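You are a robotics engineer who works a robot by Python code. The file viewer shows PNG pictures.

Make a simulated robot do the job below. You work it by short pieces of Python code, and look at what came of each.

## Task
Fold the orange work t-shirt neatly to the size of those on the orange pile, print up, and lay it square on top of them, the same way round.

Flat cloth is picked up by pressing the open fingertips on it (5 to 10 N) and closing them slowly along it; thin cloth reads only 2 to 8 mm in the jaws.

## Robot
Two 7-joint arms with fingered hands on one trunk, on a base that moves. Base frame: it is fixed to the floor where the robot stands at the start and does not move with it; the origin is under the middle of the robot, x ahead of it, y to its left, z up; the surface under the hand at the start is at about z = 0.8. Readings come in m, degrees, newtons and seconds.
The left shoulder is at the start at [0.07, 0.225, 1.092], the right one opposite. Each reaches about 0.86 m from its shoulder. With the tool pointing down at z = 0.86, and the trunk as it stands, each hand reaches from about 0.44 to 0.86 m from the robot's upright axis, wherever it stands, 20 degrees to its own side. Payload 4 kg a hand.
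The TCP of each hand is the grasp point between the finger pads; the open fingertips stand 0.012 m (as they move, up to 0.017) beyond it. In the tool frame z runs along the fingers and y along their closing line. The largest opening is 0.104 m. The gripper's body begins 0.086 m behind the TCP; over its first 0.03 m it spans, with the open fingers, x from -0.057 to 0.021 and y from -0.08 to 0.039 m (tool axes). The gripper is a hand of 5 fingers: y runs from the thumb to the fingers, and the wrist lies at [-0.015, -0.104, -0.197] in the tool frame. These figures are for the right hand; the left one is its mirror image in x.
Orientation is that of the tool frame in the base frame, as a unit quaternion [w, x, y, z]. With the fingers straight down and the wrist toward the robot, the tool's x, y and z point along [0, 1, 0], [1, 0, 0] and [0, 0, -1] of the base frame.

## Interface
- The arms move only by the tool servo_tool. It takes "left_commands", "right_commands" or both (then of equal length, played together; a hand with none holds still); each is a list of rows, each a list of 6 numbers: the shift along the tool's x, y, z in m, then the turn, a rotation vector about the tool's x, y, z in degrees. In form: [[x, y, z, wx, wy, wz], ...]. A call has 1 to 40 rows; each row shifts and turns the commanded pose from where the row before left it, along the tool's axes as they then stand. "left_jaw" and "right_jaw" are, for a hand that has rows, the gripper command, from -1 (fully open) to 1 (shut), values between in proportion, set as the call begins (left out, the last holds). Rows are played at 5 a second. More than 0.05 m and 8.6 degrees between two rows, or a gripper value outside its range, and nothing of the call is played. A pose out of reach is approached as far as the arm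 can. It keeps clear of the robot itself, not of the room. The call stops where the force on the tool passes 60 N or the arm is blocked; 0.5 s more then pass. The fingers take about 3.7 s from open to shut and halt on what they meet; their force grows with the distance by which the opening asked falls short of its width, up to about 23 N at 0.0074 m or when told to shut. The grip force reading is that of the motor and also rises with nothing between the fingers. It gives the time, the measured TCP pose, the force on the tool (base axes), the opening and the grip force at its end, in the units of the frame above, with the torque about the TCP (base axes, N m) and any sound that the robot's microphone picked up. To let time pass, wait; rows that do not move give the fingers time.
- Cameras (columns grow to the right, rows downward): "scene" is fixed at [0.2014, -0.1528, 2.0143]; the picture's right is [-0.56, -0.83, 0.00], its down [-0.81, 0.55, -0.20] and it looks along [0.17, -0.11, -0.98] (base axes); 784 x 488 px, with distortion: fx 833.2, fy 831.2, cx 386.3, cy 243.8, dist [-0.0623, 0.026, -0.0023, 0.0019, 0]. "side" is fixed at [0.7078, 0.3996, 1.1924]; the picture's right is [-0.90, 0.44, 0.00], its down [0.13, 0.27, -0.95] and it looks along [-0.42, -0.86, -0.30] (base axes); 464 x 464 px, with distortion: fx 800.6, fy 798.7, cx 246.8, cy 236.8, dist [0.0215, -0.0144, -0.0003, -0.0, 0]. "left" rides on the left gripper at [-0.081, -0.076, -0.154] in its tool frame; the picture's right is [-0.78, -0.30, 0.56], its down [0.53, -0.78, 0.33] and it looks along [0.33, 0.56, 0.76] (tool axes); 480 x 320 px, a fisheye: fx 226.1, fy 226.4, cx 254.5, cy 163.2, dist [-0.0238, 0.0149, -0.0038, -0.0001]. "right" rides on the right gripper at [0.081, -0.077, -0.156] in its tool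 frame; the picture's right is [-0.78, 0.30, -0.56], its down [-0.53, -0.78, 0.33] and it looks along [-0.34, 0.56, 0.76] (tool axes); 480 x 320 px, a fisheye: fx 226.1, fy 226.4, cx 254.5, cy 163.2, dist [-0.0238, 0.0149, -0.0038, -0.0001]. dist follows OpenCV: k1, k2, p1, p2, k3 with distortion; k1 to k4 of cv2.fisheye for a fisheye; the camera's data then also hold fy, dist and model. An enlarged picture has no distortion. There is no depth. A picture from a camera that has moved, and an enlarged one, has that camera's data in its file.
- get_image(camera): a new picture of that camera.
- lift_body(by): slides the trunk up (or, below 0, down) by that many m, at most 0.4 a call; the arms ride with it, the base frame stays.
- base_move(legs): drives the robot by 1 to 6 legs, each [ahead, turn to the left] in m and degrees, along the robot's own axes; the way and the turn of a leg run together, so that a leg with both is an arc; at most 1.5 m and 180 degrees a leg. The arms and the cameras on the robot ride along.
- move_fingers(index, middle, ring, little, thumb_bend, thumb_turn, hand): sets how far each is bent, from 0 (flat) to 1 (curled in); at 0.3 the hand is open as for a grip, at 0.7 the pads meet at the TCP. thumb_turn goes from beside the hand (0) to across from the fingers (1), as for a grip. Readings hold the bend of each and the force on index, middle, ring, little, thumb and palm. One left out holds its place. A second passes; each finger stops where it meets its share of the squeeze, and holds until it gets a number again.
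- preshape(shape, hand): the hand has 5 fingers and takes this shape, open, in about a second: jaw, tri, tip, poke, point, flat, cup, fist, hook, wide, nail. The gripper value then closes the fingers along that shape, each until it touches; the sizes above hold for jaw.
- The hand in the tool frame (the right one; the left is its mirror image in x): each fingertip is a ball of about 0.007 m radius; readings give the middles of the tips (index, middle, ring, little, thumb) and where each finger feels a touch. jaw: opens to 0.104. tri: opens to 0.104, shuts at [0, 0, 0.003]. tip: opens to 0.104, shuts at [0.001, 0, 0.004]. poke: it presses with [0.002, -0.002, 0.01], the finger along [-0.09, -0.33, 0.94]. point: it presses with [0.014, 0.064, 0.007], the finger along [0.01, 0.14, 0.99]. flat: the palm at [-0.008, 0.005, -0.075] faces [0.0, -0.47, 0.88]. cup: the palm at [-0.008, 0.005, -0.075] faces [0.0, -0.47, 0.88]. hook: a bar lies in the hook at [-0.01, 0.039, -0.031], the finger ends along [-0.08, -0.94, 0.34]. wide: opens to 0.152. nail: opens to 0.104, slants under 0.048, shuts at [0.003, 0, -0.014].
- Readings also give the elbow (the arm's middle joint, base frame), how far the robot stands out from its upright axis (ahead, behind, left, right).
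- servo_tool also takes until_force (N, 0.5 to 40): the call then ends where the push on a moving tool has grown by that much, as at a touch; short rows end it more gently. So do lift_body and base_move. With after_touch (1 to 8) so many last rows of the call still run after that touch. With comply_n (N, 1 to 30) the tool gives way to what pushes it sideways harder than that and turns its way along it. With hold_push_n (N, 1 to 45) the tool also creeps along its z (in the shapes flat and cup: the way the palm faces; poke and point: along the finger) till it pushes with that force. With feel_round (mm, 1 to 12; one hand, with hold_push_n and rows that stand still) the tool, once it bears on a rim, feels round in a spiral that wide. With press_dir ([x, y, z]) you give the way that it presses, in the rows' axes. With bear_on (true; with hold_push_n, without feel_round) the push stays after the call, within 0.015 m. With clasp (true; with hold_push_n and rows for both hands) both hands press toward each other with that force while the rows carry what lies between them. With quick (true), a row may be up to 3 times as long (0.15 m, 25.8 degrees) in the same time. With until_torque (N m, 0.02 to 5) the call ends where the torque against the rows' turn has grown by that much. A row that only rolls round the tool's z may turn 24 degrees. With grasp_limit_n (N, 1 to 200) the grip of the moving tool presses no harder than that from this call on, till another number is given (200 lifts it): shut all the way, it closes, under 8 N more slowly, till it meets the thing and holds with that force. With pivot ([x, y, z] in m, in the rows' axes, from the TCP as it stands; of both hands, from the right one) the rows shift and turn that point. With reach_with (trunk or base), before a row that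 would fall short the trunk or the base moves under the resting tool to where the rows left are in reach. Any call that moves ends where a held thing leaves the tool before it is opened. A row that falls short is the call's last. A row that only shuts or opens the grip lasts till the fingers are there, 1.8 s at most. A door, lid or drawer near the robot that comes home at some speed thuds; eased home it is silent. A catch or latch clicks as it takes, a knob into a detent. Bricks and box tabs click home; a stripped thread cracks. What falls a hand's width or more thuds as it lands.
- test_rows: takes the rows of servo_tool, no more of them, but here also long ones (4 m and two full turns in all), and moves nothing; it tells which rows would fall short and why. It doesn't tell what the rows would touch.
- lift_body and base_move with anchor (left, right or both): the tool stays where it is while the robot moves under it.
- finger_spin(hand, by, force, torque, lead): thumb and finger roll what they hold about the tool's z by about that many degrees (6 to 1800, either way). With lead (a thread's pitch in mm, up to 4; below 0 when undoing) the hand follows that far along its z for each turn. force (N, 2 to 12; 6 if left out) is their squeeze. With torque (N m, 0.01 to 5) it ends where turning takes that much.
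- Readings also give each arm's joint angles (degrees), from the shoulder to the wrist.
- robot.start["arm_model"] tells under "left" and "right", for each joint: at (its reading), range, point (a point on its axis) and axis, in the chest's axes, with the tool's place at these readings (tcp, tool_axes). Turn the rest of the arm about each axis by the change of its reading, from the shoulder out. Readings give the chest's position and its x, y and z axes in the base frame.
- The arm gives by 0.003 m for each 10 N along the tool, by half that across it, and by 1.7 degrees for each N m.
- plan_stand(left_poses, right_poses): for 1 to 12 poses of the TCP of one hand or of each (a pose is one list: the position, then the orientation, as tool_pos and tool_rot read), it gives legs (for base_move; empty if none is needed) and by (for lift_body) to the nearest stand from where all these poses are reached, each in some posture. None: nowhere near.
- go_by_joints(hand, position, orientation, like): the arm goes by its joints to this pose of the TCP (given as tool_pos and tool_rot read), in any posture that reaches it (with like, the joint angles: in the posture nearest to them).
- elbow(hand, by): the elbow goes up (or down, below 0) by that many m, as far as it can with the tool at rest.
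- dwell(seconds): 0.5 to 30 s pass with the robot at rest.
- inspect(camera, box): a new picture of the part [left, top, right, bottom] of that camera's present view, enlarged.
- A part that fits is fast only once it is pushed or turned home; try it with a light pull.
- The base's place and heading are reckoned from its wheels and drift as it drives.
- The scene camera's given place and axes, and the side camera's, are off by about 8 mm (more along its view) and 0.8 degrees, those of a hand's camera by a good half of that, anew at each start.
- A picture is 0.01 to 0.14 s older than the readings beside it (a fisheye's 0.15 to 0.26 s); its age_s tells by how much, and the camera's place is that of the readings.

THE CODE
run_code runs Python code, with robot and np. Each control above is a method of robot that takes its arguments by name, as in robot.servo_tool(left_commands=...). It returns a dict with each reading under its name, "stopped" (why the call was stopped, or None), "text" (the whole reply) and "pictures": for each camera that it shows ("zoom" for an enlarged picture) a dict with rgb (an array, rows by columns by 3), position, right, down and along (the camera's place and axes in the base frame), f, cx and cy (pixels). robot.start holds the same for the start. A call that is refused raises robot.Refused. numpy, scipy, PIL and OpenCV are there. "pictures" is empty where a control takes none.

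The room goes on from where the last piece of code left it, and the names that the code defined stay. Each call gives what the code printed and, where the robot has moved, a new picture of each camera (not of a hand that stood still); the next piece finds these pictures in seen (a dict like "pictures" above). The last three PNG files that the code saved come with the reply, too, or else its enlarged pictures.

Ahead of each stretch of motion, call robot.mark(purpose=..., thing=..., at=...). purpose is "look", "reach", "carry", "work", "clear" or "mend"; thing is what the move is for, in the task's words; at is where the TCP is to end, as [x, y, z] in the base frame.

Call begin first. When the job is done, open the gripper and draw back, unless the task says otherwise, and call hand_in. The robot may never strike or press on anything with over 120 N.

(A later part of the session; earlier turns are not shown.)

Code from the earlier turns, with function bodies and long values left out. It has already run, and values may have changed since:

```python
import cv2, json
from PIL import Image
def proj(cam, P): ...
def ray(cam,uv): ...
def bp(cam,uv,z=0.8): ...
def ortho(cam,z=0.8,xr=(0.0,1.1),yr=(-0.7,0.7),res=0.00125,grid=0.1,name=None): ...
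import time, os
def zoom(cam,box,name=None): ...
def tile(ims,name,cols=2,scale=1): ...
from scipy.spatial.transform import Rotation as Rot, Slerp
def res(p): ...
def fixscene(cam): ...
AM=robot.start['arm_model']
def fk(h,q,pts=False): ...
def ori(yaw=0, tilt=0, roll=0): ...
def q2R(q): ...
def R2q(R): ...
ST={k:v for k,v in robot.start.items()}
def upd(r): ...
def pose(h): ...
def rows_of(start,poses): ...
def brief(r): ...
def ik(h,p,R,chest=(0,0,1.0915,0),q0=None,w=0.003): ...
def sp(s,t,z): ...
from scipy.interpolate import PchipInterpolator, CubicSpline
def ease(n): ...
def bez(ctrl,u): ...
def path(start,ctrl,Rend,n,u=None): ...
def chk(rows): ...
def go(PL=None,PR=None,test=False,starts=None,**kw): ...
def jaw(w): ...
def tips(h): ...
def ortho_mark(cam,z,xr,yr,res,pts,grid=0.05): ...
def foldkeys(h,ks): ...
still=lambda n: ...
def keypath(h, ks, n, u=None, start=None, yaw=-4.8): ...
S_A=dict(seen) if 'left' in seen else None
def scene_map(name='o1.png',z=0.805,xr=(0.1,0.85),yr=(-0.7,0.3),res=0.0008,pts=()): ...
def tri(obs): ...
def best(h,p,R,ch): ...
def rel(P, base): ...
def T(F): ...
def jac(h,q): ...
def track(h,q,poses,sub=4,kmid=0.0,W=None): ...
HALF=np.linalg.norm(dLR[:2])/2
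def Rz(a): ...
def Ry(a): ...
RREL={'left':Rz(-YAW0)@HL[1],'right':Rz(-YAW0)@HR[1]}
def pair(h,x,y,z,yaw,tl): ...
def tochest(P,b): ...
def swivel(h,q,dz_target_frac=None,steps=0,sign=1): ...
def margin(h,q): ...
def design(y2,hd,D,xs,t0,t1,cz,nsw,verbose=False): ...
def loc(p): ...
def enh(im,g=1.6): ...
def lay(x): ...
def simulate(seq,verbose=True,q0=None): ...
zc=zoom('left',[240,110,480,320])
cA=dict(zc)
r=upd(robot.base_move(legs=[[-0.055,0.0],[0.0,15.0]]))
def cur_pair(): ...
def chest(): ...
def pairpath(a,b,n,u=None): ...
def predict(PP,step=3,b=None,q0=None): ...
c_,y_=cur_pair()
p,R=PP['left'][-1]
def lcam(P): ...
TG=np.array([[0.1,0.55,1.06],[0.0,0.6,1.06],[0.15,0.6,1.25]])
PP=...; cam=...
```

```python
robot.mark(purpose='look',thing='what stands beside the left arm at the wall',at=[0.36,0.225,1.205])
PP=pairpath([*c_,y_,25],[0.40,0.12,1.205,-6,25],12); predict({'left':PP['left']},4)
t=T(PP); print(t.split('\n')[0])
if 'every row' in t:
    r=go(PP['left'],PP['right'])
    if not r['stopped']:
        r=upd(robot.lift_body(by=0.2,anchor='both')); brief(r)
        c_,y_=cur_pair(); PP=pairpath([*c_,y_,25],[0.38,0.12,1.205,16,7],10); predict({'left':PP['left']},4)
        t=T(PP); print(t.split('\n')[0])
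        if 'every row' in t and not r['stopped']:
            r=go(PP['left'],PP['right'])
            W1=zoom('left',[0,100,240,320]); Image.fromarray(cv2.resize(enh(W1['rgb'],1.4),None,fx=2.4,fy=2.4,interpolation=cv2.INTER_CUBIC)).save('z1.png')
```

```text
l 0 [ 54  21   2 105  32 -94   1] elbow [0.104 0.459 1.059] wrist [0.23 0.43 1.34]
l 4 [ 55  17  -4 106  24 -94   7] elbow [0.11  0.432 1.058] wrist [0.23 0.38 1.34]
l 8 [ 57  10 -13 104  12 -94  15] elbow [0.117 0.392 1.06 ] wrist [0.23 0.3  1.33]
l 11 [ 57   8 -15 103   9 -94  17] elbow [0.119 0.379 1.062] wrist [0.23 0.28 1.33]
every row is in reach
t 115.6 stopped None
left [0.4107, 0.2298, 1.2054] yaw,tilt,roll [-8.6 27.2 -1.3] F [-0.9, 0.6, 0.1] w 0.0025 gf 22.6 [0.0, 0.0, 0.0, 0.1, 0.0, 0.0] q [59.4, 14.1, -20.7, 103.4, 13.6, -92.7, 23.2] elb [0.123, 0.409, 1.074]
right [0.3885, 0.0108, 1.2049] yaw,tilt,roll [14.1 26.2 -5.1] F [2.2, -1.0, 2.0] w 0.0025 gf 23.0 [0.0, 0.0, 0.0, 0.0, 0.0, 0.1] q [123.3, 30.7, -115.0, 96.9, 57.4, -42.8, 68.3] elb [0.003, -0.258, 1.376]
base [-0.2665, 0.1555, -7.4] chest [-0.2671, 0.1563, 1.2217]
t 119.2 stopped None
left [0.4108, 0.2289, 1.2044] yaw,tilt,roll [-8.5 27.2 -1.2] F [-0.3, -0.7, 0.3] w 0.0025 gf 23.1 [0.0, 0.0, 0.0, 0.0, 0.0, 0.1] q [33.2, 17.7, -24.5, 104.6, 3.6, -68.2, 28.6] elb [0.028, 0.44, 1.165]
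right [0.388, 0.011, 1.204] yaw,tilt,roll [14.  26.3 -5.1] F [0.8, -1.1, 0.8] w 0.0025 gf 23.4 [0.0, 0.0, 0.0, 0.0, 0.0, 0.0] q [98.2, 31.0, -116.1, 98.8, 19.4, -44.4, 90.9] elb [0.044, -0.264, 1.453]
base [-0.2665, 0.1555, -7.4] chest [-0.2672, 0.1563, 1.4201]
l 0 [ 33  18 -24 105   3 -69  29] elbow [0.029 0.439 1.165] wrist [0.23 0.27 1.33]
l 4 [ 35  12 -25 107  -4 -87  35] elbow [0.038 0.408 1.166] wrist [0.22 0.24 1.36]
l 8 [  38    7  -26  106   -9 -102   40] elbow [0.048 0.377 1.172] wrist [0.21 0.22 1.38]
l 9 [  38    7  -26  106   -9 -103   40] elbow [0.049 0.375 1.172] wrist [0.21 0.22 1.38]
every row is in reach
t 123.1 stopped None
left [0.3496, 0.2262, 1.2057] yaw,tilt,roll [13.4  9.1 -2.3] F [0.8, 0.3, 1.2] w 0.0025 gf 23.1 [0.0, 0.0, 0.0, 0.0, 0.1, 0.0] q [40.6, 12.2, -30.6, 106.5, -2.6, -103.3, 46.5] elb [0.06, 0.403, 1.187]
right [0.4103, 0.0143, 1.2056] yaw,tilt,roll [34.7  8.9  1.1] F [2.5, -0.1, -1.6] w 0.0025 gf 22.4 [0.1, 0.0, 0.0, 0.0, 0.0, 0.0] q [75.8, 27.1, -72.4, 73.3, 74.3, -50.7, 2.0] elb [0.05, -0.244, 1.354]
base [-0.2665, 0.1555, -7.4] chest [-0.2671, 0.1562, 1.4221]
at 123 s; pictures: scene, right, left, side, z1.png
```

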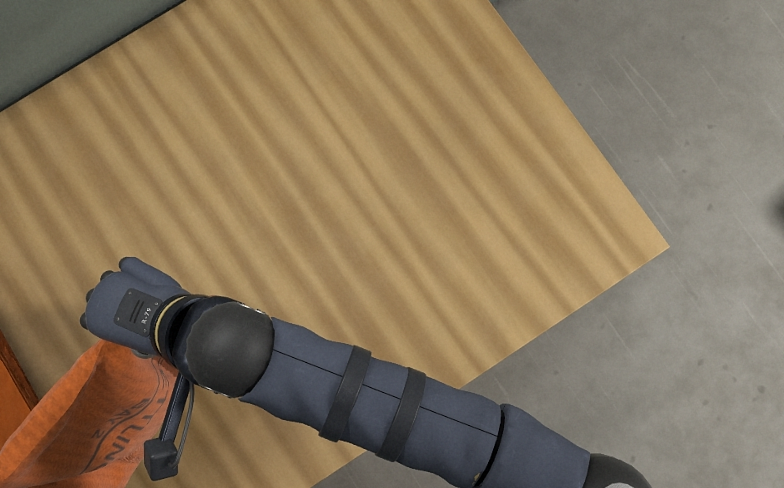

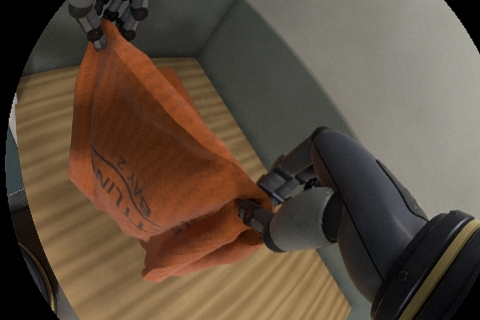

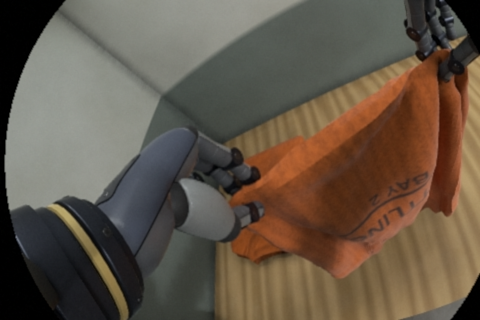

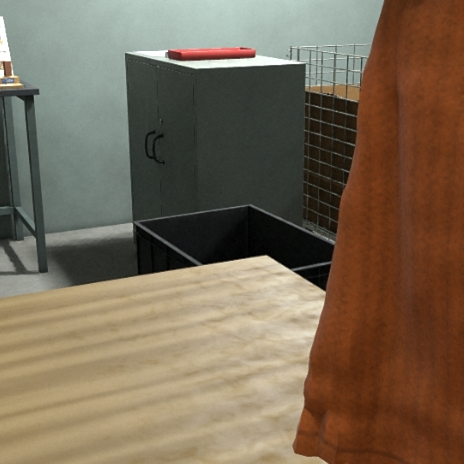

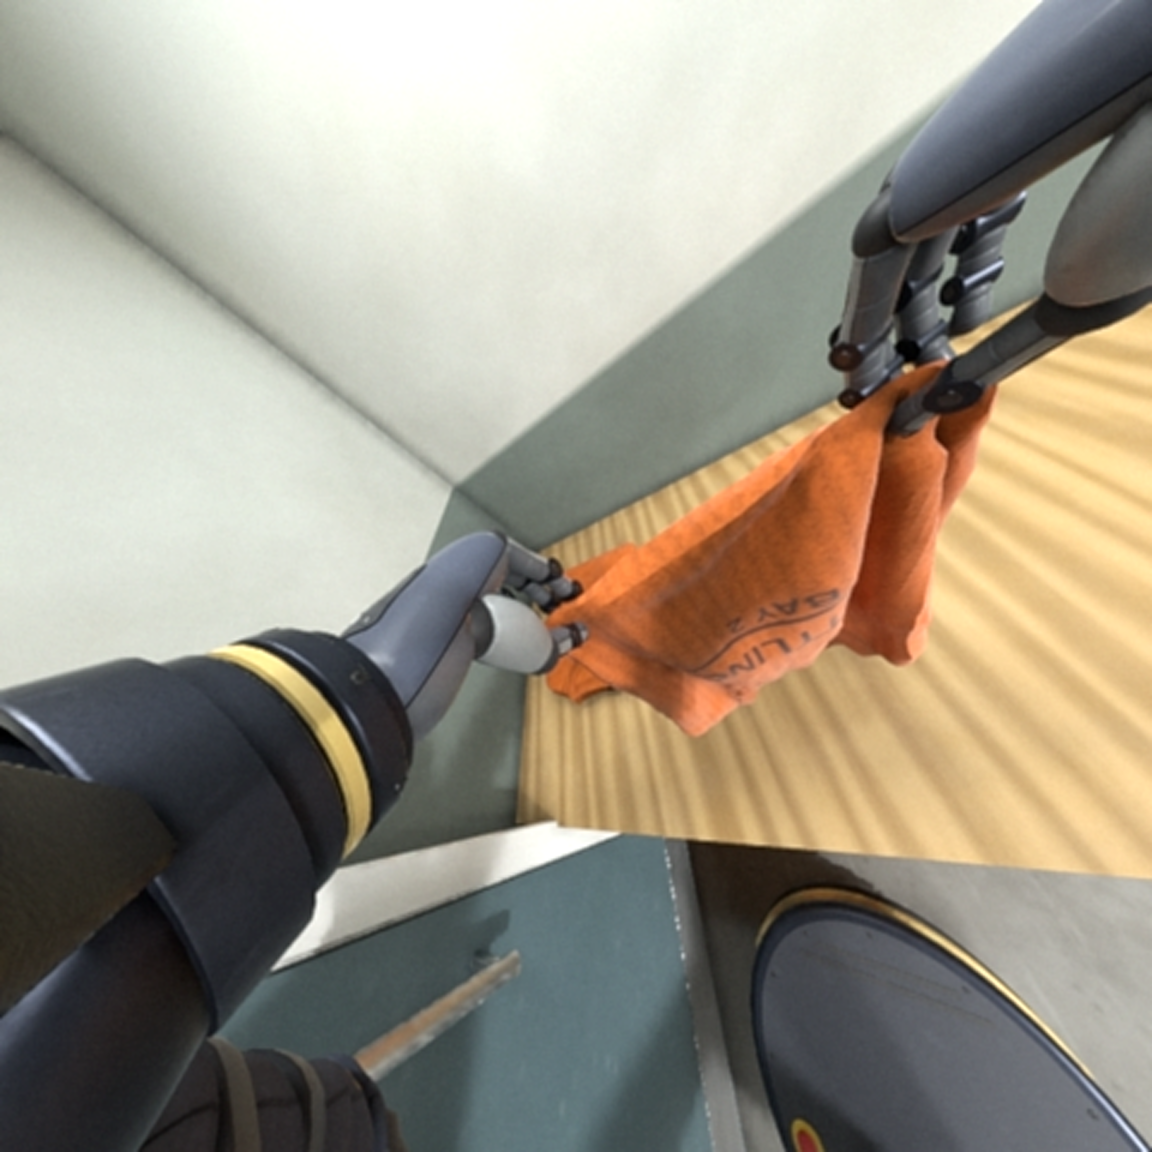

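```python
W2=zoom('right',[0,60,100,260]); W3=zoom('left',[150,280,400,320])
print(W1['position'],W2['position'],W2['f'],W3['f'],W3['cx'],W3['cy'])
Image.fromarray(cv2.resize(enh(W2['rgb'],1.6),None,fx=2.4,fy=2.4,interpolation=cv2.INTER_CUBIC)).save('z2.png')
o=W1['position']
for n,uv in [('bar bottom',(515,960)),('bar mid',(440,1018)),('bar top seen',(370,1070)),('bracket at door',(485,958)),('frame/door low',(620,835)),('frame/door high',(275,970)),('frame mid edge',(556,822)),('frame/wall low',(520,825)),('frame/wall high',(345,865)),('kick top',(668,842)),('kick top2',(712,1150)),('floor',(690,842)),('floor2',(745,1150))]:
    dd=ray(W1,[np.array(uv)/2.4])[0]
    print(n,[(o+dd*(yy-o[1])/dd[1]).round(3).tolist() for yy in (0.53,0.6,0.67)],'z0',(o-dd*o[2]/dd[2]).round(2))
```

```text
[0.2692 0.1307 1.3491] [0.2826 0.0198 1.3486] 111.9 302.4 187.7 -4.0
bar bottom [[0.066, 0.53, 0.916], [0.031, 0.6, 0.84], [-0.005, 0.67, 0.764]] z0 [-0.36  1.37  0.  ]
bar mid [[0.062, 0.53, 1.023], [0.026, 0.6, 0.966], [-0.011, 0.67, 0.909]] z0 [-0.59  1.78  0.  ]
bar top seen [[0.061, 0.53, 1.09], [0.024, 0.6, 1.044], [-0.013, 0.67, 0.999]] z0 [-0.82  2.21  0.  ]
bracket at door [[0.084, 0.53, 0.969], [0.051, 0.6, 0.903], [0.019, 0.67, 0.836]] z0 [-0.39  1.55  0.  ]
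frame/door low [[0.144, 0.53, 0.592], [0.122, 0.6, 0.459], [0.1, 0.67, 0.326]] z0 [0.05 0.84 0.  ]
frame/door high [[0.144, 0.53, 1.193], [0.122, 0.6, 1.165], [0.101, 0.67, 1.138]] z0 [-0.81  3.57  0.  ]
frame mid edge [[0.192, 0.53, 0.833], [0.179, 0.6, 0.742], [0.165, 0.67, 0.652]] z0 [0.07 1.17 0.  ]
frame/wall low [[0.199, 0.53, 0.926], [0.187, 0.6, 0.851], [0.174, 0.67, 0.777]] z0 [0.05 1.4  0.  ]
frame/wall high [[0.197, 0.53, 1.167], [0.185, 0.6, 1.135], [0.172, 0.67, 1.103]] z0 [-0.26  3.08  0.  ]
kick top [[0.091, 0.53, 0.296], [0.059, 0.6, 0.111], [0.028, 0.67, -0.073]] z0 [0.04 0.64 0.  ]
kick top2 [[-0.335, 0.53, 0.321], [-0.441, 0.6, 0.14], [-0.547, 0.67, -0.04]] z0 [-0.52  0.65  0.  ]
floor [[0.062, 0.53, 0.093], [0.026, 0.6, -0.128], [-0.011, 0.67, -0.348]] z0 [0.05 0.56 0.  ]
floor2 [[-0.428, 0.53, 0.122], [-0.551, 0.6, -0.093], [-0.673, 0.67, -0.308]] z0 [-0.5   0.57  0.  ]
at 124 s; pictures: z2.png
```

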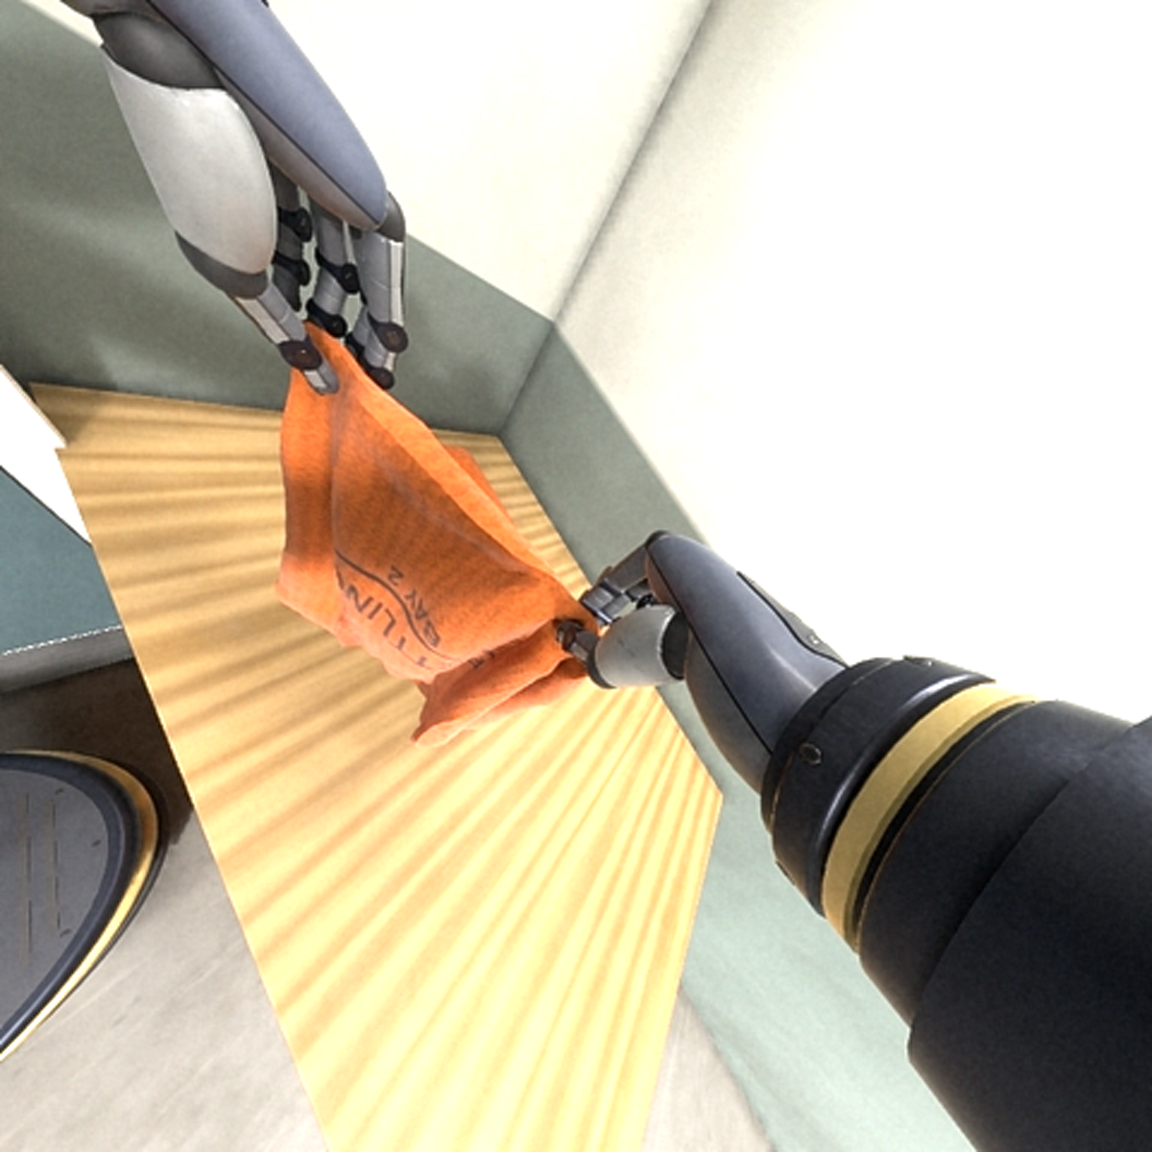

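```python
c_,y_=cur_pair(); yw=y_
e=zoom('side',[250,260,464,464]); d=fixscene(zoom('scene',[0,260,260,488])); b=zoom('right',[50,120,290,310]); c=zoom('left',[270,130,480,300])
tile([enh(e['rgb']),enh(b['rgb']),enh(c['rgb'])],'z1.png',cols=3); Image.fromarray(d['rgb']).save('z2.png')
print('base centre in W1',proj(W1,np.array([[-0.267,0.156,0.25],[-0.167,0.144,0.25],[-0.167,0.144,0.5],[-0.12,0.14,0.8]])).round(0)*2.4)
print('frame corner on table', bp(W1,[np.array((556,822))/2.4,np.array((558,827))/2.4],0.8).round(3), bp(W2,[np.array((67,446))/2.4,np.array((56,447))/2.4],0.8).round(3))
print('table corner',bp(W1,[np.array((517,824))/2.4],0.8).round(3),bp(W2,[np.array((33,383))/2.4],0.8).round(3),'back-left',bp(W2,[np.array((500,436))/2.4],0.8).round(3))
for yv in (0.0,0.2,0.4):
    dd=ray(e,[(100,430)])[0]
for uv in [(95,432),(110,340),(150,200)]:
    dd=ray(e,[uv])[0]; o=e['position']; print(uv,[loc(o+dd*t) for t in (0.42,0.5,0.58)])
```

```text
base centre in W1 [[ 948.  1164. ]
 [ 914.4 1053.6]
 [ 972.  1204.8]
 [1142.4 1632. ]]
frame corner on table [[0.187 0.555 0.8  ]
 [0.181 0.55  0.8  ]] [[0.176 0.559 0.8  ]
 [0.169 0.557 0.8  ]]
table corner [[0.179 0.657 0.8  ]] [[0.17  0.667 0.8  ]] back-left [[0.932 0.666 0.8  ]]
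(95, 432) [array([ 0.137, -0.067, -0.239]), array([ 0.088, -0.114, -0.282]), array([ 0.039, -0.161, -0.325])]
(110, 340) [array([ 0.127, -0.072, -0.221]), array([ 0.076, -0.12 , -0.261]), array([ 0.026, -0.168, -0.3  ])]
(150, 200) [array([ 0.11 , -0.076, -0.192]), array([ 0.056, -0.125, -0.226]), array([ 0.002, -0.173, -0.26 ])]
at 124 s; pictures: z1.png, z2.png
```

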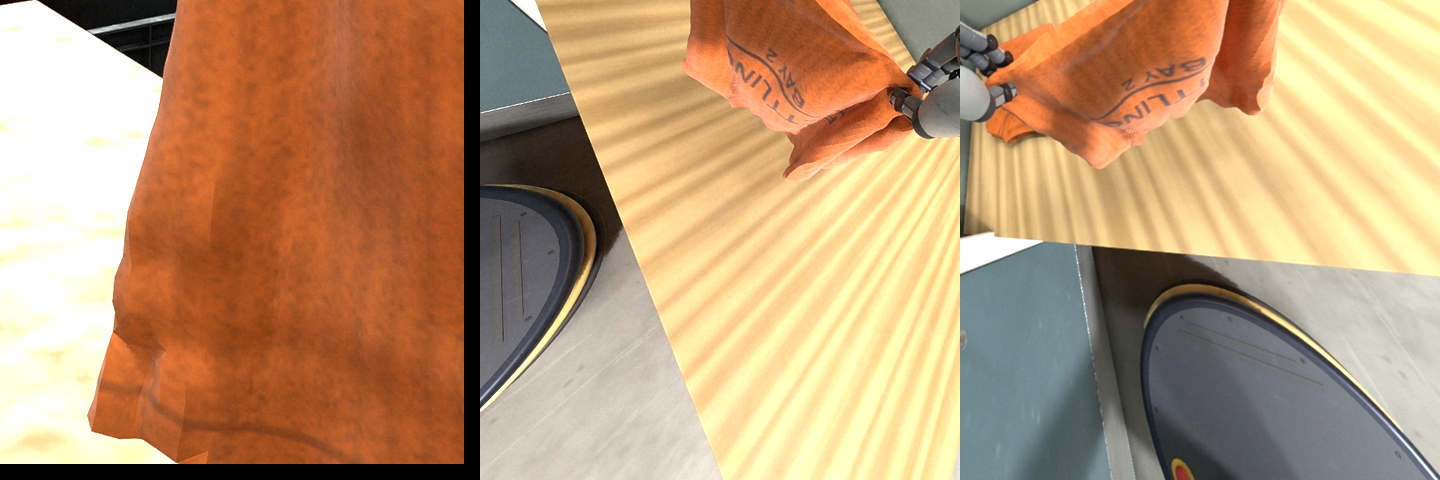

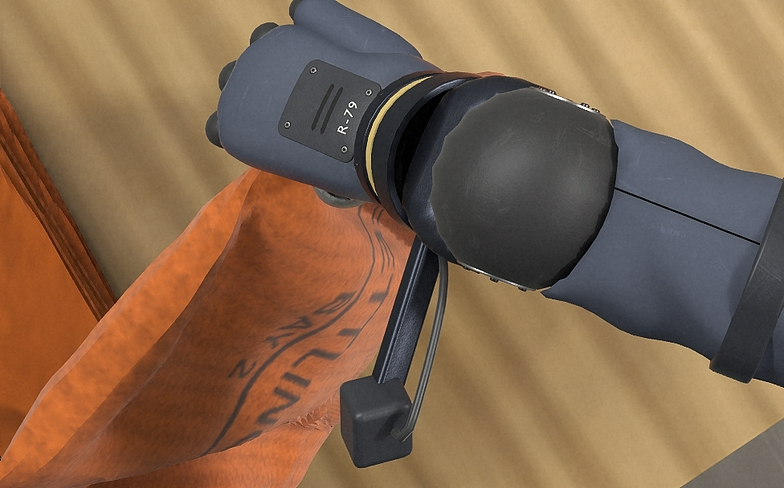

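```python
def track2(h,q,poses,sub=3,k=0.0,tau=0,kn=0.0,ey=None,ke=0.0):
    q=np.array(q,float); out=[]; rg=np.radians(np.array(AM[h]['range'])); sg=1 if h=='left' else -1
    for pt,Rt in poses:
        for it in range(sub):
            p,R,PPt,J=jac(h,q); e=np.r_[pt-p,Rot.from_matrix(Rt@R.T).as_rotvec()]; qr=np.radians(q)
            Wi=np.ones(7); dq=J.T@np.linalg.solve(J@J.T+1e-5*np.eye(6),e)
            if k>0:
                g=(rg[:,1]-rg[:,0])**2*(2*qr-rg[:,0]-rg[:,1])/(4*np.maximum(rg[:,1]-qr,0.02)**2*np.maximum(qr-rg[:,0],0.02)**2)
                Wi=1/(1+k*np.abs(g)*(g*dq>0)); dq=Wi*(J.T@np.linalg.solve((J*Wi)@J.T+1e-5*np.eye(6),e))
            if it==0 and (kn>0 or ke>0):
                n=np.linalg.svd(J)[2][-1]; t_=np.radians(tau)
                z=kn*(np.maximum(0,t_-(qr-rg[:,0]))-np.maximum(0,t_-(rg[:,1]-qr)))
                dq=dq+n*(n@z)
                if ke>0:
                    de=(fk(h,q+np.degrees(n*0.01),True)[2][3]-PPt[3])/0.01
                    dq=dq+n*ke*np.sign(de[1]*sg)*max(0,ey-sg*PPt[3][1])*(PPt[3][2]<-0.05)
            q=q+np.degrees(dq)
        out.append((q.copy(),fk(h,q,True)[2][3]))
    return out
segs=[('left',[75.8,25.5,-71.3,94.2,46.3,-84.0,58.2],[104.8,34.9,-70.9,122.6,78.0,-101.4,79.2],14),
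('right',[99.4,1.7,-109.3,101.1,71.1,-100.4,146.1],[79.8,-0.1,-115.8,90.6,53.4,-95.4,147.4],9),
('right',[78.4,-0.4,-116.4,89.0,51.9,-94.7,147.2],[92.6,4.3,-103.6,101.3,64.4,-106.2,143.0],12),
('right',[92.6,4.3,-103.6,101.3,64.4,-106.2,143.0],[131.8,4.5,-102.5,92.9,98.3,-103.1,126.1],18),
('left',[54.5,21.6,2.4,104.3,32.6,-94.4,0.1],[59.4,14.1,-20.7,103.4,13.6,-92.7,23.2],12),
('left',[59.4,14.1,-20.7,103.4,13.6,-92.7,23.2],[33.2,17.7,-24.5,104.6,3.6,-68.2,28.6],14),
('left',[33.2,17.7,-24.5,104.6,3.6,-68.2,28.6],[40.6,12.2,-30.6,106.5,-2.6,-103.3,46.5],10),
('left',[71.4,20.1,-75.6,78.0,42.0,-70.4,54.4],[75.8,25.5,-71.3,94.2,46.3,-84.0,58.2],8),
('left',[53.4,33.8,-110.4,122.6,-21.5,-89.1,104.3],[68.2,36.1,-88.8,137.2,26.9,-96.9,90.5],12),
('left',[77.8,24.2,-76.0,52.9,104.8,-62.7,-45.4],[101.4,17.7,-71.1,40.3,107.7,-84.4,-39.0],18)]
def ev(**kw):
    es=[]
    for h,qa,qb,n in segs:
        A_,B_=fk(h,qa),fk(h,qb); o=track2(h,qa,path(A_,[B_[0]],B_[1],n),**kw)[-1]; es.append(o[0][2]-qb[2])
    return np.round(es).astype(int)
for kw in [{},{'k':0.1},{'k':0.3},{'k':1.0},{'tau':20,'kn':0.3},{'tau':20,'kn':1},{'tau':30,'kn':0.2},{'tau':40,'kn':0.1},{'tau':20,'kn':1,'ey':0.32,'ke':1.0},{'tau':20,'kn':1,'ey':0.33,'ke':2.0}]:
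    print(kw,ev(**kw))
```

```text
{} [15 -6  0 18  5  0  5 -1 -1 -1]
{'k': 0.1} [ 8 -4 -3  8  5  0  5 -1 -1 -2]
{'k': 0.3} [ 3 -2 -5  6  4  0  5 -2 -1 -2]
{'k': 1.0} [-3  1 -7  5  2  0  4 -5 -1 -3]
{'tau': 20, 'kn': 0.3} [ 9 -7 -4  2  5  0  5 -1 -1 -1]
{'tau': 20, 'kn': 1} [ 0 -8 -8 -6  5  0  6 -1 -1 -1]
{'tau': 30, 'kn': 0.2} [ 6 -6 -5  0  3  0  5 -1 -1 -1]
{'tau': 40, 'kn': 0.1} [ 7 -5 -2  5  3 -1  5 -1 -1 -2]
{'tau': 20, 'kn': 1, 'ey': 0.32, 'ke': 1.0} [ 0 -8 -1 -6  1 -2  0 -1 -1 -1]
{'tau': 20, 'kn': 1, 'ey': 0.33, 'ke': 2.0} [ 0 -8  6 -6 -3 -5 -6 -3 -1 -1]
at 124 s; pictures: none, as the robot has not moved
```

```python
MK={'tau':20,'kn':1,'ey':0.32,'ke':1.0}
OB={'bar':np.array([0.07,0.52]),'fx':0.187,'fy':0.555,'wall':0.665}
def clear_pts(P,r):
    P=np.atleast_2d(P)
    bar=np.linalg.norm(P[:,:2]-OB['bar'],axis=1)-0.013-r
    fr=np.hypot(np.maximum(P[:,0]-OB['fx'],0),np.maximum(OB['fy']-P[:,1],0))-r
    return bar.min(),fr.min(),(OB['wall']-P[:,1]-r).min()
def arm_clear(q,b):
    p,R,PPt,_=fk('left',q,True); W=PPt@Rz(b[3]).T+b[:3]; tp=Rz(b[3])@p+b[:3]
    cs=[clear_pts(np.linspace(W[1],W[3],8),0.052),clear_pts(np.linspace(W[3],W[5],10),0.044),clear_pts(np.linspace(W[5],tp,6),0.045)]
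    return np.min(cs,axis=0).round(3),W[3],W[5]
def pair6(h,v):
    x,y,z,yaw,tl,tw=v
    s=1 if h=='left' else -1
    return np.array([x,y,z])+Rz(yaw)@np.array([0,s*(HALF-0.001*abs(tw)/25),0]), Rz(yaw+(tw if h=='left' else 0))@Ry(tl)@RREL[h]
def spline6(keys,n,u=None):
    K=np.array(keys,float); d=np.r_[0,np.cumsum(np.linalg.norm(np.diff(K[:,:3],axis=0),axis=1)+0.002*np.abs(np.diff(K[:,3:],axis=0)).max(axis=1)+1e-6)]
    Vv=PchipInterpolator(d/d[-1],K)(ease(n) if u is None else u)
    return {h:[pair6(h,v) for v in Vv] for h in ['left','right']},Vv
def sim(stages,q0,show=4):
    q=dict(q0); worst=np.ones(3); mg={'left':(99,0),'right':(99,0)}
    for name,bs,PP in stages:
        n=len(PP['left']); bs=np.array([bs]*n) if np.ndim(bs)==1 else bs
        O={h:track2(h,q[h],[tochest(P,b) for P,b in zip(PP[h],bs)],**MK) for h in PP}
        for i in range(n):
            cl_,el,wr=arm_clear(O['left'][i][0],bs[i])
            if name!='retract': worst=np.minimum(worst,cl_)
            for h in PP: mg[h]=min(mg[h],margin(h,O[h][i][0]))
            if show and (i%show==0 or i==n-1): print(name,i,PP['left'][i][0].round(2),O['left'][i][0].round(0).astype(int),'el',el.round(2),'wr',wr.round(2),cl_,'| R',O['right'][i][0].round(0).astype(int))
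        q={h:O[h][-1][0] for h in PP}
    return worst,mg,q
YP=0.42
def plan(S,tw,tl0,c2,xs,show=0,te=3,twe=5):
    b0=chest(); c_,y_=cur_pair(); relc=np.array([0.48,-0.06,0])
    cw=Rz(b0[3])@relc+b0[:3]; st=[('retract',b0,spline6([[*c_,y_,7,0],[cw[0],cw[1],1.215,b0[3],15,0]],12)[0])]
    bS=np.array([S[0],S[1],b0[2],S[2]]); cw=Rz(S[2])@relc+bS[:3]
    st.append(('approach',bS,spline6([[cw[0],cw[1],1.215,S[2],15,0],[0.38,0.28,1.21,7,12,tw*0.6],[0.345,YP,1.19,0,tl0,tw]],16)[0]))
    zs=float(np.interp(xs,[0.42,0.48,0.55,0.62],[1.11,1.068,1.013,0.955]))
    st.append(('A',bS,spline6([[0.345,YP,1.19,0,tl0,tw],[0.355,YP,1.148,0,tl0,tw],[0.42,YP,1.11,0,tl0,tw*0.7],[xs,YP,zs,0,12,twe]],16)[0]))
    b2=bS.copy(); b2[2]=c2; P_={h:[st[-1][2][h][-1]]*12 for h in ['left','right']}
    st.append(('trunk',np.linspace(bS,b2,12),P_))
    st.append(('B',b2,spline6([[xs,YP,zs,0,12,twe],[0.68,YP,0.905,0,6,twe],[0.728,YP,0.877,0,te,twe]],12)[0]))
    w,mg,q=sim(st,{h:ST[h+'_joint angles'] for h in ['left','right']},show)
    print(S,tw,tl0,c2,xs,'clear',w,{h:(round(m[0]),m[1]) for h,m in mg.items()},'j4 end',round(q['left'][3]),round(q['right'][3]))
for S in [(0,0.08,14),(0.01,0.10,12),(0.02,0.08,14),(0.01,0.12,11)]:
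    for tw,tl0 in [(15,4),(30,8)]:
        plan(S,tw,tl0,1.15,0.56)
plan((0.01,0.10,12),30,8,1.15,0.56,show=4)
```

```text
(0, 0.08, 14) 15 4 1.15 0.56 clear [-0.061 -0.052 -0.003] {'left': (-4, 4), 'right': (0, 4)} j4 end 9 31
(0, 0.08, 14) 30 8 1.15 0.56 clear [-0.062 -0.052  0.008] {'left': (-4, 4), 'right': (0, 4)} j4 end 9 31
(0.01, 0.1, 12) 15 4 1.15 0.56 clear [-0.054 -0.052 -0.023] {'left': (-8, 4), 'right': (-2, 4)} j4 end 38 40
(0.01, 0.1, 12) 30 8 1.15 0.56 clear [-0.052 -0.052 -0.009] {'left': (-8, 4), 'right': (-2, 4)} j4 end 38 40
(0.02, 0.08, 14) 15 4 1.15 0.56 clear [-0.056 -0.052 -0.006] {'left': (-7, 4), 'right': (-2, 4)} j4 end 35 42
(0.02, 0.08, 14) 30 8 1.15 0.56 clear [-0.058 -0.052  0.009] {'left': (-8, 4), 'right': (-2, 4)} j4 end 35 42
(0.01, 0.12, 11) 15 4 1.15 0.56 clear [-0.06  -0.052 -0.042] {'left': (-10, 4), 'right': (-3, 4)} j4 end 45 44
(0.01, 0.12, 11) 30 8 1.15 0.56 clear [-0.062 -0.052 -0.023] {'left': (-10, 4), 'right': (-3, 4)} j4 end 45 44
retract 0 [0.35 0.22 1.21] [  41   13  -32  107   -2 -104   48] el [0.06 0.41 1.19] wr [0.21 0.22 1.38] [0.049 0.096 0.206] | R [ 76  28 -73  75  73 -51   4]
retract 4 [0.3  0.2  1.21] [  39   16  -38  118    0 -104   49] el [0.05 0.42 1.18] wr [0.15 0.21 1.38] [0.033 0.079 0.189] | R [ 72  43 -73 102  56 -52  30]
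retract 8 [0.24 0.16 1.21] [  36   17  -45  129    0 -105   50] el [0.04 0.43 1.17] wr [0.08 0.2  1.37] [0.03  0.073 0.183] | R [ 65  60 -71 130  37 -61  54]
retract 11 [0.22 0.15 1.22] [  36   17  -49  132    0 -105   50] el [0.04 0.43 1.17] wr [0.06 0.19 1.37] [0.03  0.072 0.182] | R [ 62  65 -70 138  32 -64  60]
approach 0 [0.47 0.25 1.21] [  36   18  -49  133    0 -105   51] el [0.21 0.46 1.17] wr [0.31 0.24 1.37] [0.064 0.044 0.151] | R [ 62  64 -70 138  32 -65  61]
approach 4 [0.42 0.3  1.21] [  31   25  -45  143    0 -111   53] el [0.17 0.49 1.17] wr [0.26 0.28 1.37] [0.03  0.009 0.119] | R [ 62  51 -73 145  25 -84  70]
approach 8 [0.36 0.4  1.21] [  18   43  -26  152   12 -107   58] el [0.08 0.57 1.19] wr [0.22 0.36 1.37] [-0.049 -0.052  0.043] | R [  64   20  -81  140   20 -111   83]
approach 12 [0.35 0.5  1.2 ] [ -9  63   5 147  29 -84  60] el [-0.03  0.62  1.27] wr [0.21 0.46 1.37] [-0.029 -0.052 -0.009] | R [  77   -1  -93  122   32 -112  105]
approach 15 [0.34 0.53 1.19] [-17  63  14 143  32 -79  56] el [-0.05  0.62  1.28] wr [0.21 0.48 1.36] [-0.022 -0.052 -0.006] | R [  72   -6  -90  116   28 -114  101]
A 0 [0.35 0.53 1.19] [-17  63  14 143  31 -79  56] el [-0.05  0.62  1.28] wr [0.21 0.48 1.36] [-0.023 -0.052 -0.005] | R [  69   -6  -89  116   25 -114   99]
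A 4 [0.37 0.53 1.13] [-12  59   0 135  23 -71  55] el [-0.04  0.61  1.25] wr [0.24 0.49 1.31] [-0.019 -0.052  0.004] | R [  66   -2  -94  111   20 -105   98]
A 8 [0.47 0.53 1.08] [  9  53 -19 113  28 -56  37] el [0.03 0.6  1.22] wr [0.33 0.52 1.25] [-0.023 -0.052  0.015] | R [ 60   5 -91  98  13 -88  88]
A 12 [0.54 0.53 1.02] [ 20  44 -29  91  34 -41  20] el [0.08 0.57 1.2 ] wr [0.39 0.54 1.19] [-0.051 -0.052  0.038] | R [ 59   5 -93  82   9 -72  87]
A 15 [0.56 0.53 1.  ] [ 24  42 -32  85  37 -37  15] el [0.1  0.57 1.2 ] wr [0.41 0.54 1.17] [-0.043 -0.052  0.045] | R [ 56   4 -91  76   6 -68  84]
trunk 0 [0.56 0.53 1.  ] [ 24  42 -32  85  37 -37  15] el [0.1  0.57 1.2 ] wr [0.41 0.54 1.17] [-0.043 -0.052  0.045] | R [ 54   4 -87  76   4 -68  82]
trunk 4 [0.56 0.53 1.  ] [ 29  47 -29  96  41 -50  19] el [0.11 0.59 1.13] wr [0.41 0.54 1.17] [-0.051 -0.052  0.021] | R [ 66   6 -88  88  16 -78  81]
trunk 8 [0.56 0.53 1.  ] [ 38  50 -27 102  47 -62  20] el [0.12 0.61 1.06] wr [0.41 0.54 1.17] [-0.035 -0.052  0.005] | R [ 79   7 -87  94  29 -84  81]
trunk 11 [0.56 0.53 1.  ] [ 47  50 -26 102  52 -72  20] el [0.15 0.61 1.02] wr [0.41 0.54 1.17] [-0.027 -0.052 -0.001] | R [ 87   7 -83  94  38 -87  78]
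B 0 [0.56 0.53 1.  ] [ 47  50 -26 102  51 -72  20] el [0.15 0.61 1.02] wr [0.41 0.54 1.17] [-0.026 -0.052  0.   ] | R [ 87   7 -83  94  38 -87  78]
B 4 [0.62 0.53 0.95] [ 51  41 -32  87  48 -67  14] el [0.19 0.58 1.  ] wr [0.48 0.55 1.12] [ 0.003 -0.047  0.029] | R [ 83   7 -85  82  37 -75  73]
B 8 [0.7  0.53 0.89] [ 61  27 -37  55  47 -59   2] el [0.27 0.53 1.02] wr [0.57 0.55 1.07] [0.056 0.022 0.073] | R [ 81   1 -88  54  46 -58  59]
B 11 [0.73 0.53 0.88] [ 67  20 -38  38  48 -55  -5] el [0.3  0.5  1.04] wr [0.6  0.55 1.06] [0.074 0.058 0.073] | R [ 81  -4 -91  40  55 -51  51]
(0.01, 0.1, 12) 30 8 1.15 0.56 clear [-0.052 -0.052 -0.009] {'left': (-8, 4), 'right': (-2, 4)} j4 end 38 40
at 124 s; pictures: none, as the robot has not moved
```

```python
_K={}
for h in AM:
    ax=np.array(AM[h]['axis']); ax/=np.linalg.norm(ax,axis=1)[:,None]
    Ks=np.array([[[0,-a[2],a[1]],[a[2],0,-a[0]],[-a[1],a[0],0]] for a in ax])
    _K[h]=(ax,np.array(AM[h]['point']),Ks,Ks@Ks,np.array(AM[h]['at']),np.array(AM[h]['tcp']),np.array(AM[h]['tool_axes']).T)
def fk(h,q,pts=False):
    ax,pt,Ks,K2,at,tcp,TA=_K[h]; th=np.radians(np.asarray(q)-at)
    Rs=np.eye(3)+np.sin(th)[:,None,None]*Ks+(1-np.cos(th))[:,None,None]*K2
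    R=np.eye(3); t=np.zeros(3); PP_=np.empty((7,3)); AA=np.empty((7,3))
    for i in range(7):
        PP_[i]=R@pt[i]+t; AA[i]=R@ax[i]; R=R@Rs[i]; t=PP_[i]-R@pt[i]
    return (R@tcp+t,R@TA,PP_,AA) if pts else (R@tcp+t,R@TA)
def Rz(a):
    c,s=np.cos(np.radians(a)),np.sin(np.radians(a)); return np.array([[c,-s,0],[s,c,0],[0,0,1.]])
def Ry(a):
    c,s=np.cos(np.radians(a)),np.sin(np.radians(a)); return np.array([[c,0,-s],[0,1.,0],[s,0,c]])
def arc(b,D,dh,n):
    out=[]; b=np.array(b,float)
    for i in range(n):
        hm=np.radians(b[3]+dh/n/2); b=b+[D/n*np.cos(hm),D/n*np.sin(hm),0,dh/n]; out.append(b)
    return np.array(out)
def zline(x): return float(np.interp(x,[0.42,0.48,0.55,0.62,0.68],[1.11,1.068,1.013,0.955,0.905]))
def build(p,n=6):
    xa,ya,ha,D,dh,cA,cB,xs,tw0,tws,tl0,tls=p
    b0=chest(); c_,y_=cur_pair(); bA=np.array([xa,ya,cA+0.07,ha])
    relc=Rz(-ha)@np.array([0.345-xa,YP-ya,0]); cw=Rz(b0[3])@relc+b0[:3]
    b0b=b0.copy(); b0b[2]=cA+0.07
    st=[('retract',np.linspace(b0,b0b,2*n),spline6([[*c_,y_,7,0],[cw[0],cw[1],1.215,b0[3]-ha,tl0,tw0]],2*n)[0])]
    bA[2]=cA
    st.append(('A',bA,spline6([[0.345,YP,1.145,0,tl0,tw0],[0.42,YP,1.11,0,tl0,tw0],[xs,YP,zline(xs),0,tls,tws]],n)[0]))
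    bs=arc(bA,D,dh,n); hold=lambda m:{h:[st[1][2][h][-1]]*m for h in ['left','right']}
    st.append(('drive',bs,hold(n))); bB=bs[-1].copy()
    if abs(cB-cA)>1e-3: bB[2]=cB; st.append(('trunk',np.linspace(bs[-1],bB,3),hold(3)))
    st.append(('B',bB,spline6([[xs,YP,zline(xs),0,tls,tws],[0.68,YP,0.905,0,8,min(tws,10)],[0.73,YP,0.877,0,2,3]],n)[0]))
    return st,bB
def score(p,show=0,n=6):
    st,bB=build(p,n); w,mg,q=sim(st,{h:ST[h+'_joint angles'] for h in ['left','right']},show)
    return w,mg,q,bB
t0=time.time()
for p in [(-0.15,0.03,25,0.2,-10,1.22,1.22,0.52,30,25,20,20),(-0.2,0.0,28,0.25,-14,1.2,1.2,0.5,30,25,20,20),(-0.13,0.02,28,0.24,-10,1.34,1.34,0.52,30,25,15,15),(-0.15,0.03,25,0.2,-10,1.34,1.2,0.5,30,25,15,15)]:
    w,mg,q,bB=score(p); print(p,w,{h:(round(m[0]),m[1]) for h,m in mg.items()},round(q['left'][3]),round(q['right'][3]),bB.round(2))
print(time.time()-t0)
_=score((-0.2,0.0,28,0.25,-14,1.2,1.2,0.5,30,25,20,20),show=2)
```

```text
(-0.15, 0.03, 25, 0.2, -10, 1.22, 1.22, 0.52, 30, 25, 20, 20) [-0.052 -0.052  0.031] {'left': (12, 6), 'right': (9, 6)} 34 48 [ 0.04  0.1   1.22 15.  ]
(-0.2, 0.0, 28, 0.25, -14, 1.2, 1.2, 0.5, 30, 25, 20, 20) [-0.052 -0.052 -0.012] {'left': (12, 6), 'right': (11, 6)} 34 44 [ 0.03  0.09  1.2  14.  ]
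(-0.13, 0.02, 28, 0.24, -10, 1.34, 1.34, 0.52, 30, 25, 15, 15) [-0.062 -0.052  0.02 ] {'left': (12, 6), 'right': (12, 6)} 33 55 [ 0.09  0.11  1.34 18.  ]
(-0.15, 0.03, 25, 0.2, -10, 1.34, 1.2, 0.5, 30, 25, 15, 15) [-0.056 -0.052  0.015] {'left': (12, 6), 'right': (9, 6)} 37 51 [ 0.04  0.1   1.2  15.  ]
0.21203994750976562
retract 0 [0.35 0.23 1.21] [  41   13  -31  106   -2 -103   47] el [0.06 0.41 1.19] wr [0.21 0.22 1.38] [0.047 0.095 0.205] | R [ 76  27 -73  75  72 -50   5]
retract 2 [0.37 0.24 1.21] [  45   16  -31  105    3 -101   45] el [0.08 0.42 1.18] wr [0.23 0.23 1.38] [0.034 0.082 0.192] | R [ 78  29 -74  82  63 -53  20]
retract 4 [0.4  0.25 1.21] [ 49  19 -29 102   8 -96  40] el [0.09 0.44 1.17] wr [0.25 0.26 1.37] [0.02  0.066 0.176] | R [ 80  28 -75  90  49 -61  43]
retract 6 [0.44 0.27 1.21] [ 53  21 -27  97  14 -88  33] el [0.1  0.45 1.17] wr [0.28 0.29 1.37] [0.015 0.056 0.166] | R [ 83  23 -76  96  37 -77  62]
retract 8 [0.46 0.27 1.21] [ 57  21 -25  91  19 -82  27] el [0.11 0.45 1.16] wr [0.3  0.31 1.36] [0.017 0.054 0.164] | R [ 87  15 -77  95  32 -91  72]
retract 10 [0.48 0.28 1.21] [ 61  21 -24  87  22 -80  22] el [0.12 0.45 1.15] wr [0.31 0.32 1.36] [0.019 0.055 0.165] | R [ 90   9 -77  91  31 -99  76]
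retract 11 [0.48 0.28 1.22] [ 63  21 -24  86  23 -80  22] el [0.13 0.45 1.15] wr [0.32 0.32 1.36] [0.021 0.057 0.167] | R [  92    9  -77   90   32 -100   76]
A 0 [0.36 0.53 1.14] [ 64  20 -25  83  22 -79  21] el [-0.04  0.46  1.08] wr [0.2  0.47 1.28] [0.    0.041 0.091] | R [ 92   9 -78  89  33 -98  76]
A 2 [0.43 0.53 1.1 ] [ 68  12 -29  63  18 -65  21] el [-0.    0.43  1.1 ] wr [0.27 0.47 1.25] [0.023 0.054 0.091] | R [ 89  12 -80  79  31 -85  72]
A 4 [0.49 0.53 1.06] [ 76   5 -34  35  25 -47  13] el [0.03 0.4  1.14] wr [0.33 0.48 1.2 ] [0.049 0.066 0.091] | R [ 86  11 -82  67  29 -74  69]
A 5 [0.5  0.53 1.05] [ 78   4 -37  29  29 -42  11] el [0.04 0.39 1.15] wr [0.33 0.48 1.19] [0.055 0.069 0.091] | R [ 85  11 -82  65  28 -72  69]
drive 0 [0.5  0.53 1.05] [ 69  17 -42  58  28 -54  24] el [0.04 0.46 1.1 ] wr [0.33 0.48 1.19] [0.001 0.04  0.091] | R [ 85  12 -82  75  27 -78  72]
drive 2 [0.5  0.53 1.05] [ 56  34 -38  91  26 -68  36] el [0.06 0.54 1.06] wr [0.33 0.48 1.19] [-0.045 -0.035  0.075] | R [ 84  11 -83  91  26 -88  78]
drive 4 [0.5  0.53 1.05] [ 43  50 -31 115  28 -76  45] el [0.08 0.6  1.05] wr [0.33 0.48 1.19] [-0.052 -0.052  0.015] | R [ 84   6 -84 103  26 -99  84]
drive 5 [0.5  0.53 1.05] [ 35  60 -25 126  30 -77  52] el [0.09 0.63 1.07] wr [0.33 0.48 1.19] [-0.045 -0.052 -0.012] | R [  84    3  -85  108   27 -104   87]
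B 0 [0.52 0.53 1.04] [ 35  58 -27 122  29 -74  50] el [0.1  0.62 1.06] wr [0.35 0.48 1.18] [-0.045 -0.052 -0.007] | R [  84    4  -87  106   26 -100   88]
B 2 [0.61 0.53 0.95] [ 43  44 -36  95  32 -61  35] el [0.17 0.58 1.03] wr [0.46 0.51 1.11] [-0.001 -0.052  0.031] | R [ 78   8 -91  88  26 -78  82]
B 4 [0.71 0.53 0.89] [ 61  25 -45  49  52 -50   0] el [0.28 0.52 1.06] wr [0.59 0.55 1.07] [0.071 0.036 0.074] | R [ 75   1 -89  53  41 -55  63]
B 5 [0.73 0.53 0.88] [ 66  20 -45  34  57 -49 -11] el [0.31 0.49 1.08] wr [0.61 0.55 1.07] [0.087 0.068 0.068] | R [ 77  -2 -92  44  49 -50  58]
at 124 s; pictures: none, as the robot has not moved
```

```python
def swang(q,h='left'):
    PPt=fk(h,q,True)[2]; ax=PPt[5]-PPt[1]; ax/=np.linalg.norm(ax); e=PPt[3]-PPt[1]; e-=ax*(e@ax); dn=np.array([0,0,-1.]); dn-=ax*(dn@ax); dn/=np.linalg.norm(dn)
    return np.degrees(np.arctan2(e@np.cross(ax,dn),e@dn))
def setsw(q,tg):
    q=np.array(q,float); P=fk('left',q)
    for i in range(25):
        s=swang(q)
        if abs(s-tg)<0.7: break
        n=np.linalg.svd(jac('left',q)[3])[2][-1]; ds=(swang(q+n*0.5)-s)/0.5
        q=track('left',q+n*np.clip((tg-s)/ds,-8,8),[P],sub=2)[-1][0]
    return q
print('swivel now',swang(ST['left_joint angles']),'after elbow() earlier',swang([54.5,21.5,2.5,104.3,32.5,-94.5,0.0]))
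def sim(stages,q0,show=4,ops={}):
    q=dict(q0); worst=np.ones(3); mg={'left':(99,0),'right':(99,0)}
    for name,bs,PP in stages:
        if name in ops: q['left']=setsw(q['left'],ops[name])
        n=len(PP['left']); bs=np.array([bs]*n) if np.ndim(bs)==1 else bs
        O={h:track2(h,q[h],[tochest(P,b) for P,b in zip(PP[h],bs)],**MK) for h in PP}
        for i in range(n):
            cl_,el,wr=arm_clear(O['left'][i][0],bs[i]); worst=np.minimum(worst,cl_)
            for h in PP: mg[h]=min(mg[h],margin(h,O[h][i][0]))
            if show and (i%show==0 or i==n-1): print(name,i,PP['left'][i][0].round(2),O['left'][i][0].round(0).astype(int),'sw',round(swang(O['left'][i][0])),'el',el.round(2),'wr',wr.round(2),cl_,'| R',O['right'][i][0].round(0).astype(int))
        q={h:O[h][-1][0] for h in PP}
    return worst,mg,q
def score(p,show=0,n=6,ops={'A':8}):
    st,bB=build(p,n); w,mg,q=sim(st,{h:ST[h+'_joint angles'] for h in ['left','right']},show,ops)
    return w,mg,q,bB
lo=np.array([-0.3,-0.08,5,0.08,-18,1.15,1.12,0.47,0,0,5,5]); hi=np.array([-0.05,0.14,35,0.32,5,1.35,1.35,0.6,32,30,28,25])
def cost(p,ops):
    try: w,mg,q,bB=score(p,ops=ops)
    except Exception: return 9,None
    c=-min(w.min(),0.045)*10+0.02*max(0,14-mg['left'][0])+0.02*max(0,12-mg['right'][0])+0.01*max(0,36-q['left'][3])+0.01*max(0,36-q['right'][3])+5*max(0,bB[0]-0.06)+0.001*p[8]+0.001*p[9]
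    return c,(w,{h:(round(m[0]),m[1]) for h,m in mg.items()},round(q['left'][3]),round(q['right'][3]),bB.round(3))
def search(ops,secs=45,seed=0,same=True,p0=None):
    rng=np.random.default_rng(seed); p=np.array([-0.18,0.04,20,0.22,-6,1.22,1.22,0.52,20,15,20,20.]) if p0 is None else p0.copy(); cb,ib=cost(p,ops); t0=time.time()
    while time.time()-t0<secs:
        pn=np.clip(p+(hi-lo)*rng.normal(size=12)*rng.choice([0.03,0.1,0.2])*(rng.random(12)<0.4),lo,hi)
        if same: pn[6]=pn[5]
        cn,inn=cost(pn,ops)
        if cn<cb: p,cb,ib=pn,cn,inn
    print(ops,round(cb,3),p.round(3).tolist(),ib); return p
pA=search({'A':8},40); pB=search({'A':8,'drive':5},40)
```

```text
swivel now 28.118036433996032 after elbow() earlier 10.62110526520647
{'A': 8} 0.508 [-0.169, 0.074, 17.123, 0.227, -5.947, 1.257, 1.257, 0.552, 14.357, 4.777, 20.07, 16.666] (array([-0.045, -0.04 ,  0.068]), {'left': (12, 6), 'right': (14, 6)}, 49, 50, array([ 0.051,  0.13 ,  1.257, 11.175]))
{'A': 8, 'drive': 5} -0.22 [-0.181, -0.013, 30.594, 0.248, -16.966, 1.16, 1.16, 0.524, 28.685, 30.0, 5.799, 23.915] (array([0.033, 0.033, 0.068]), {'left': (11, 6), 'right': (13, 6)}, 46, 50, array([ 0.048,  0.08 ,  1.16 , 13.628]))
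at 124 s; pictures: none, as the robot has not moved
```

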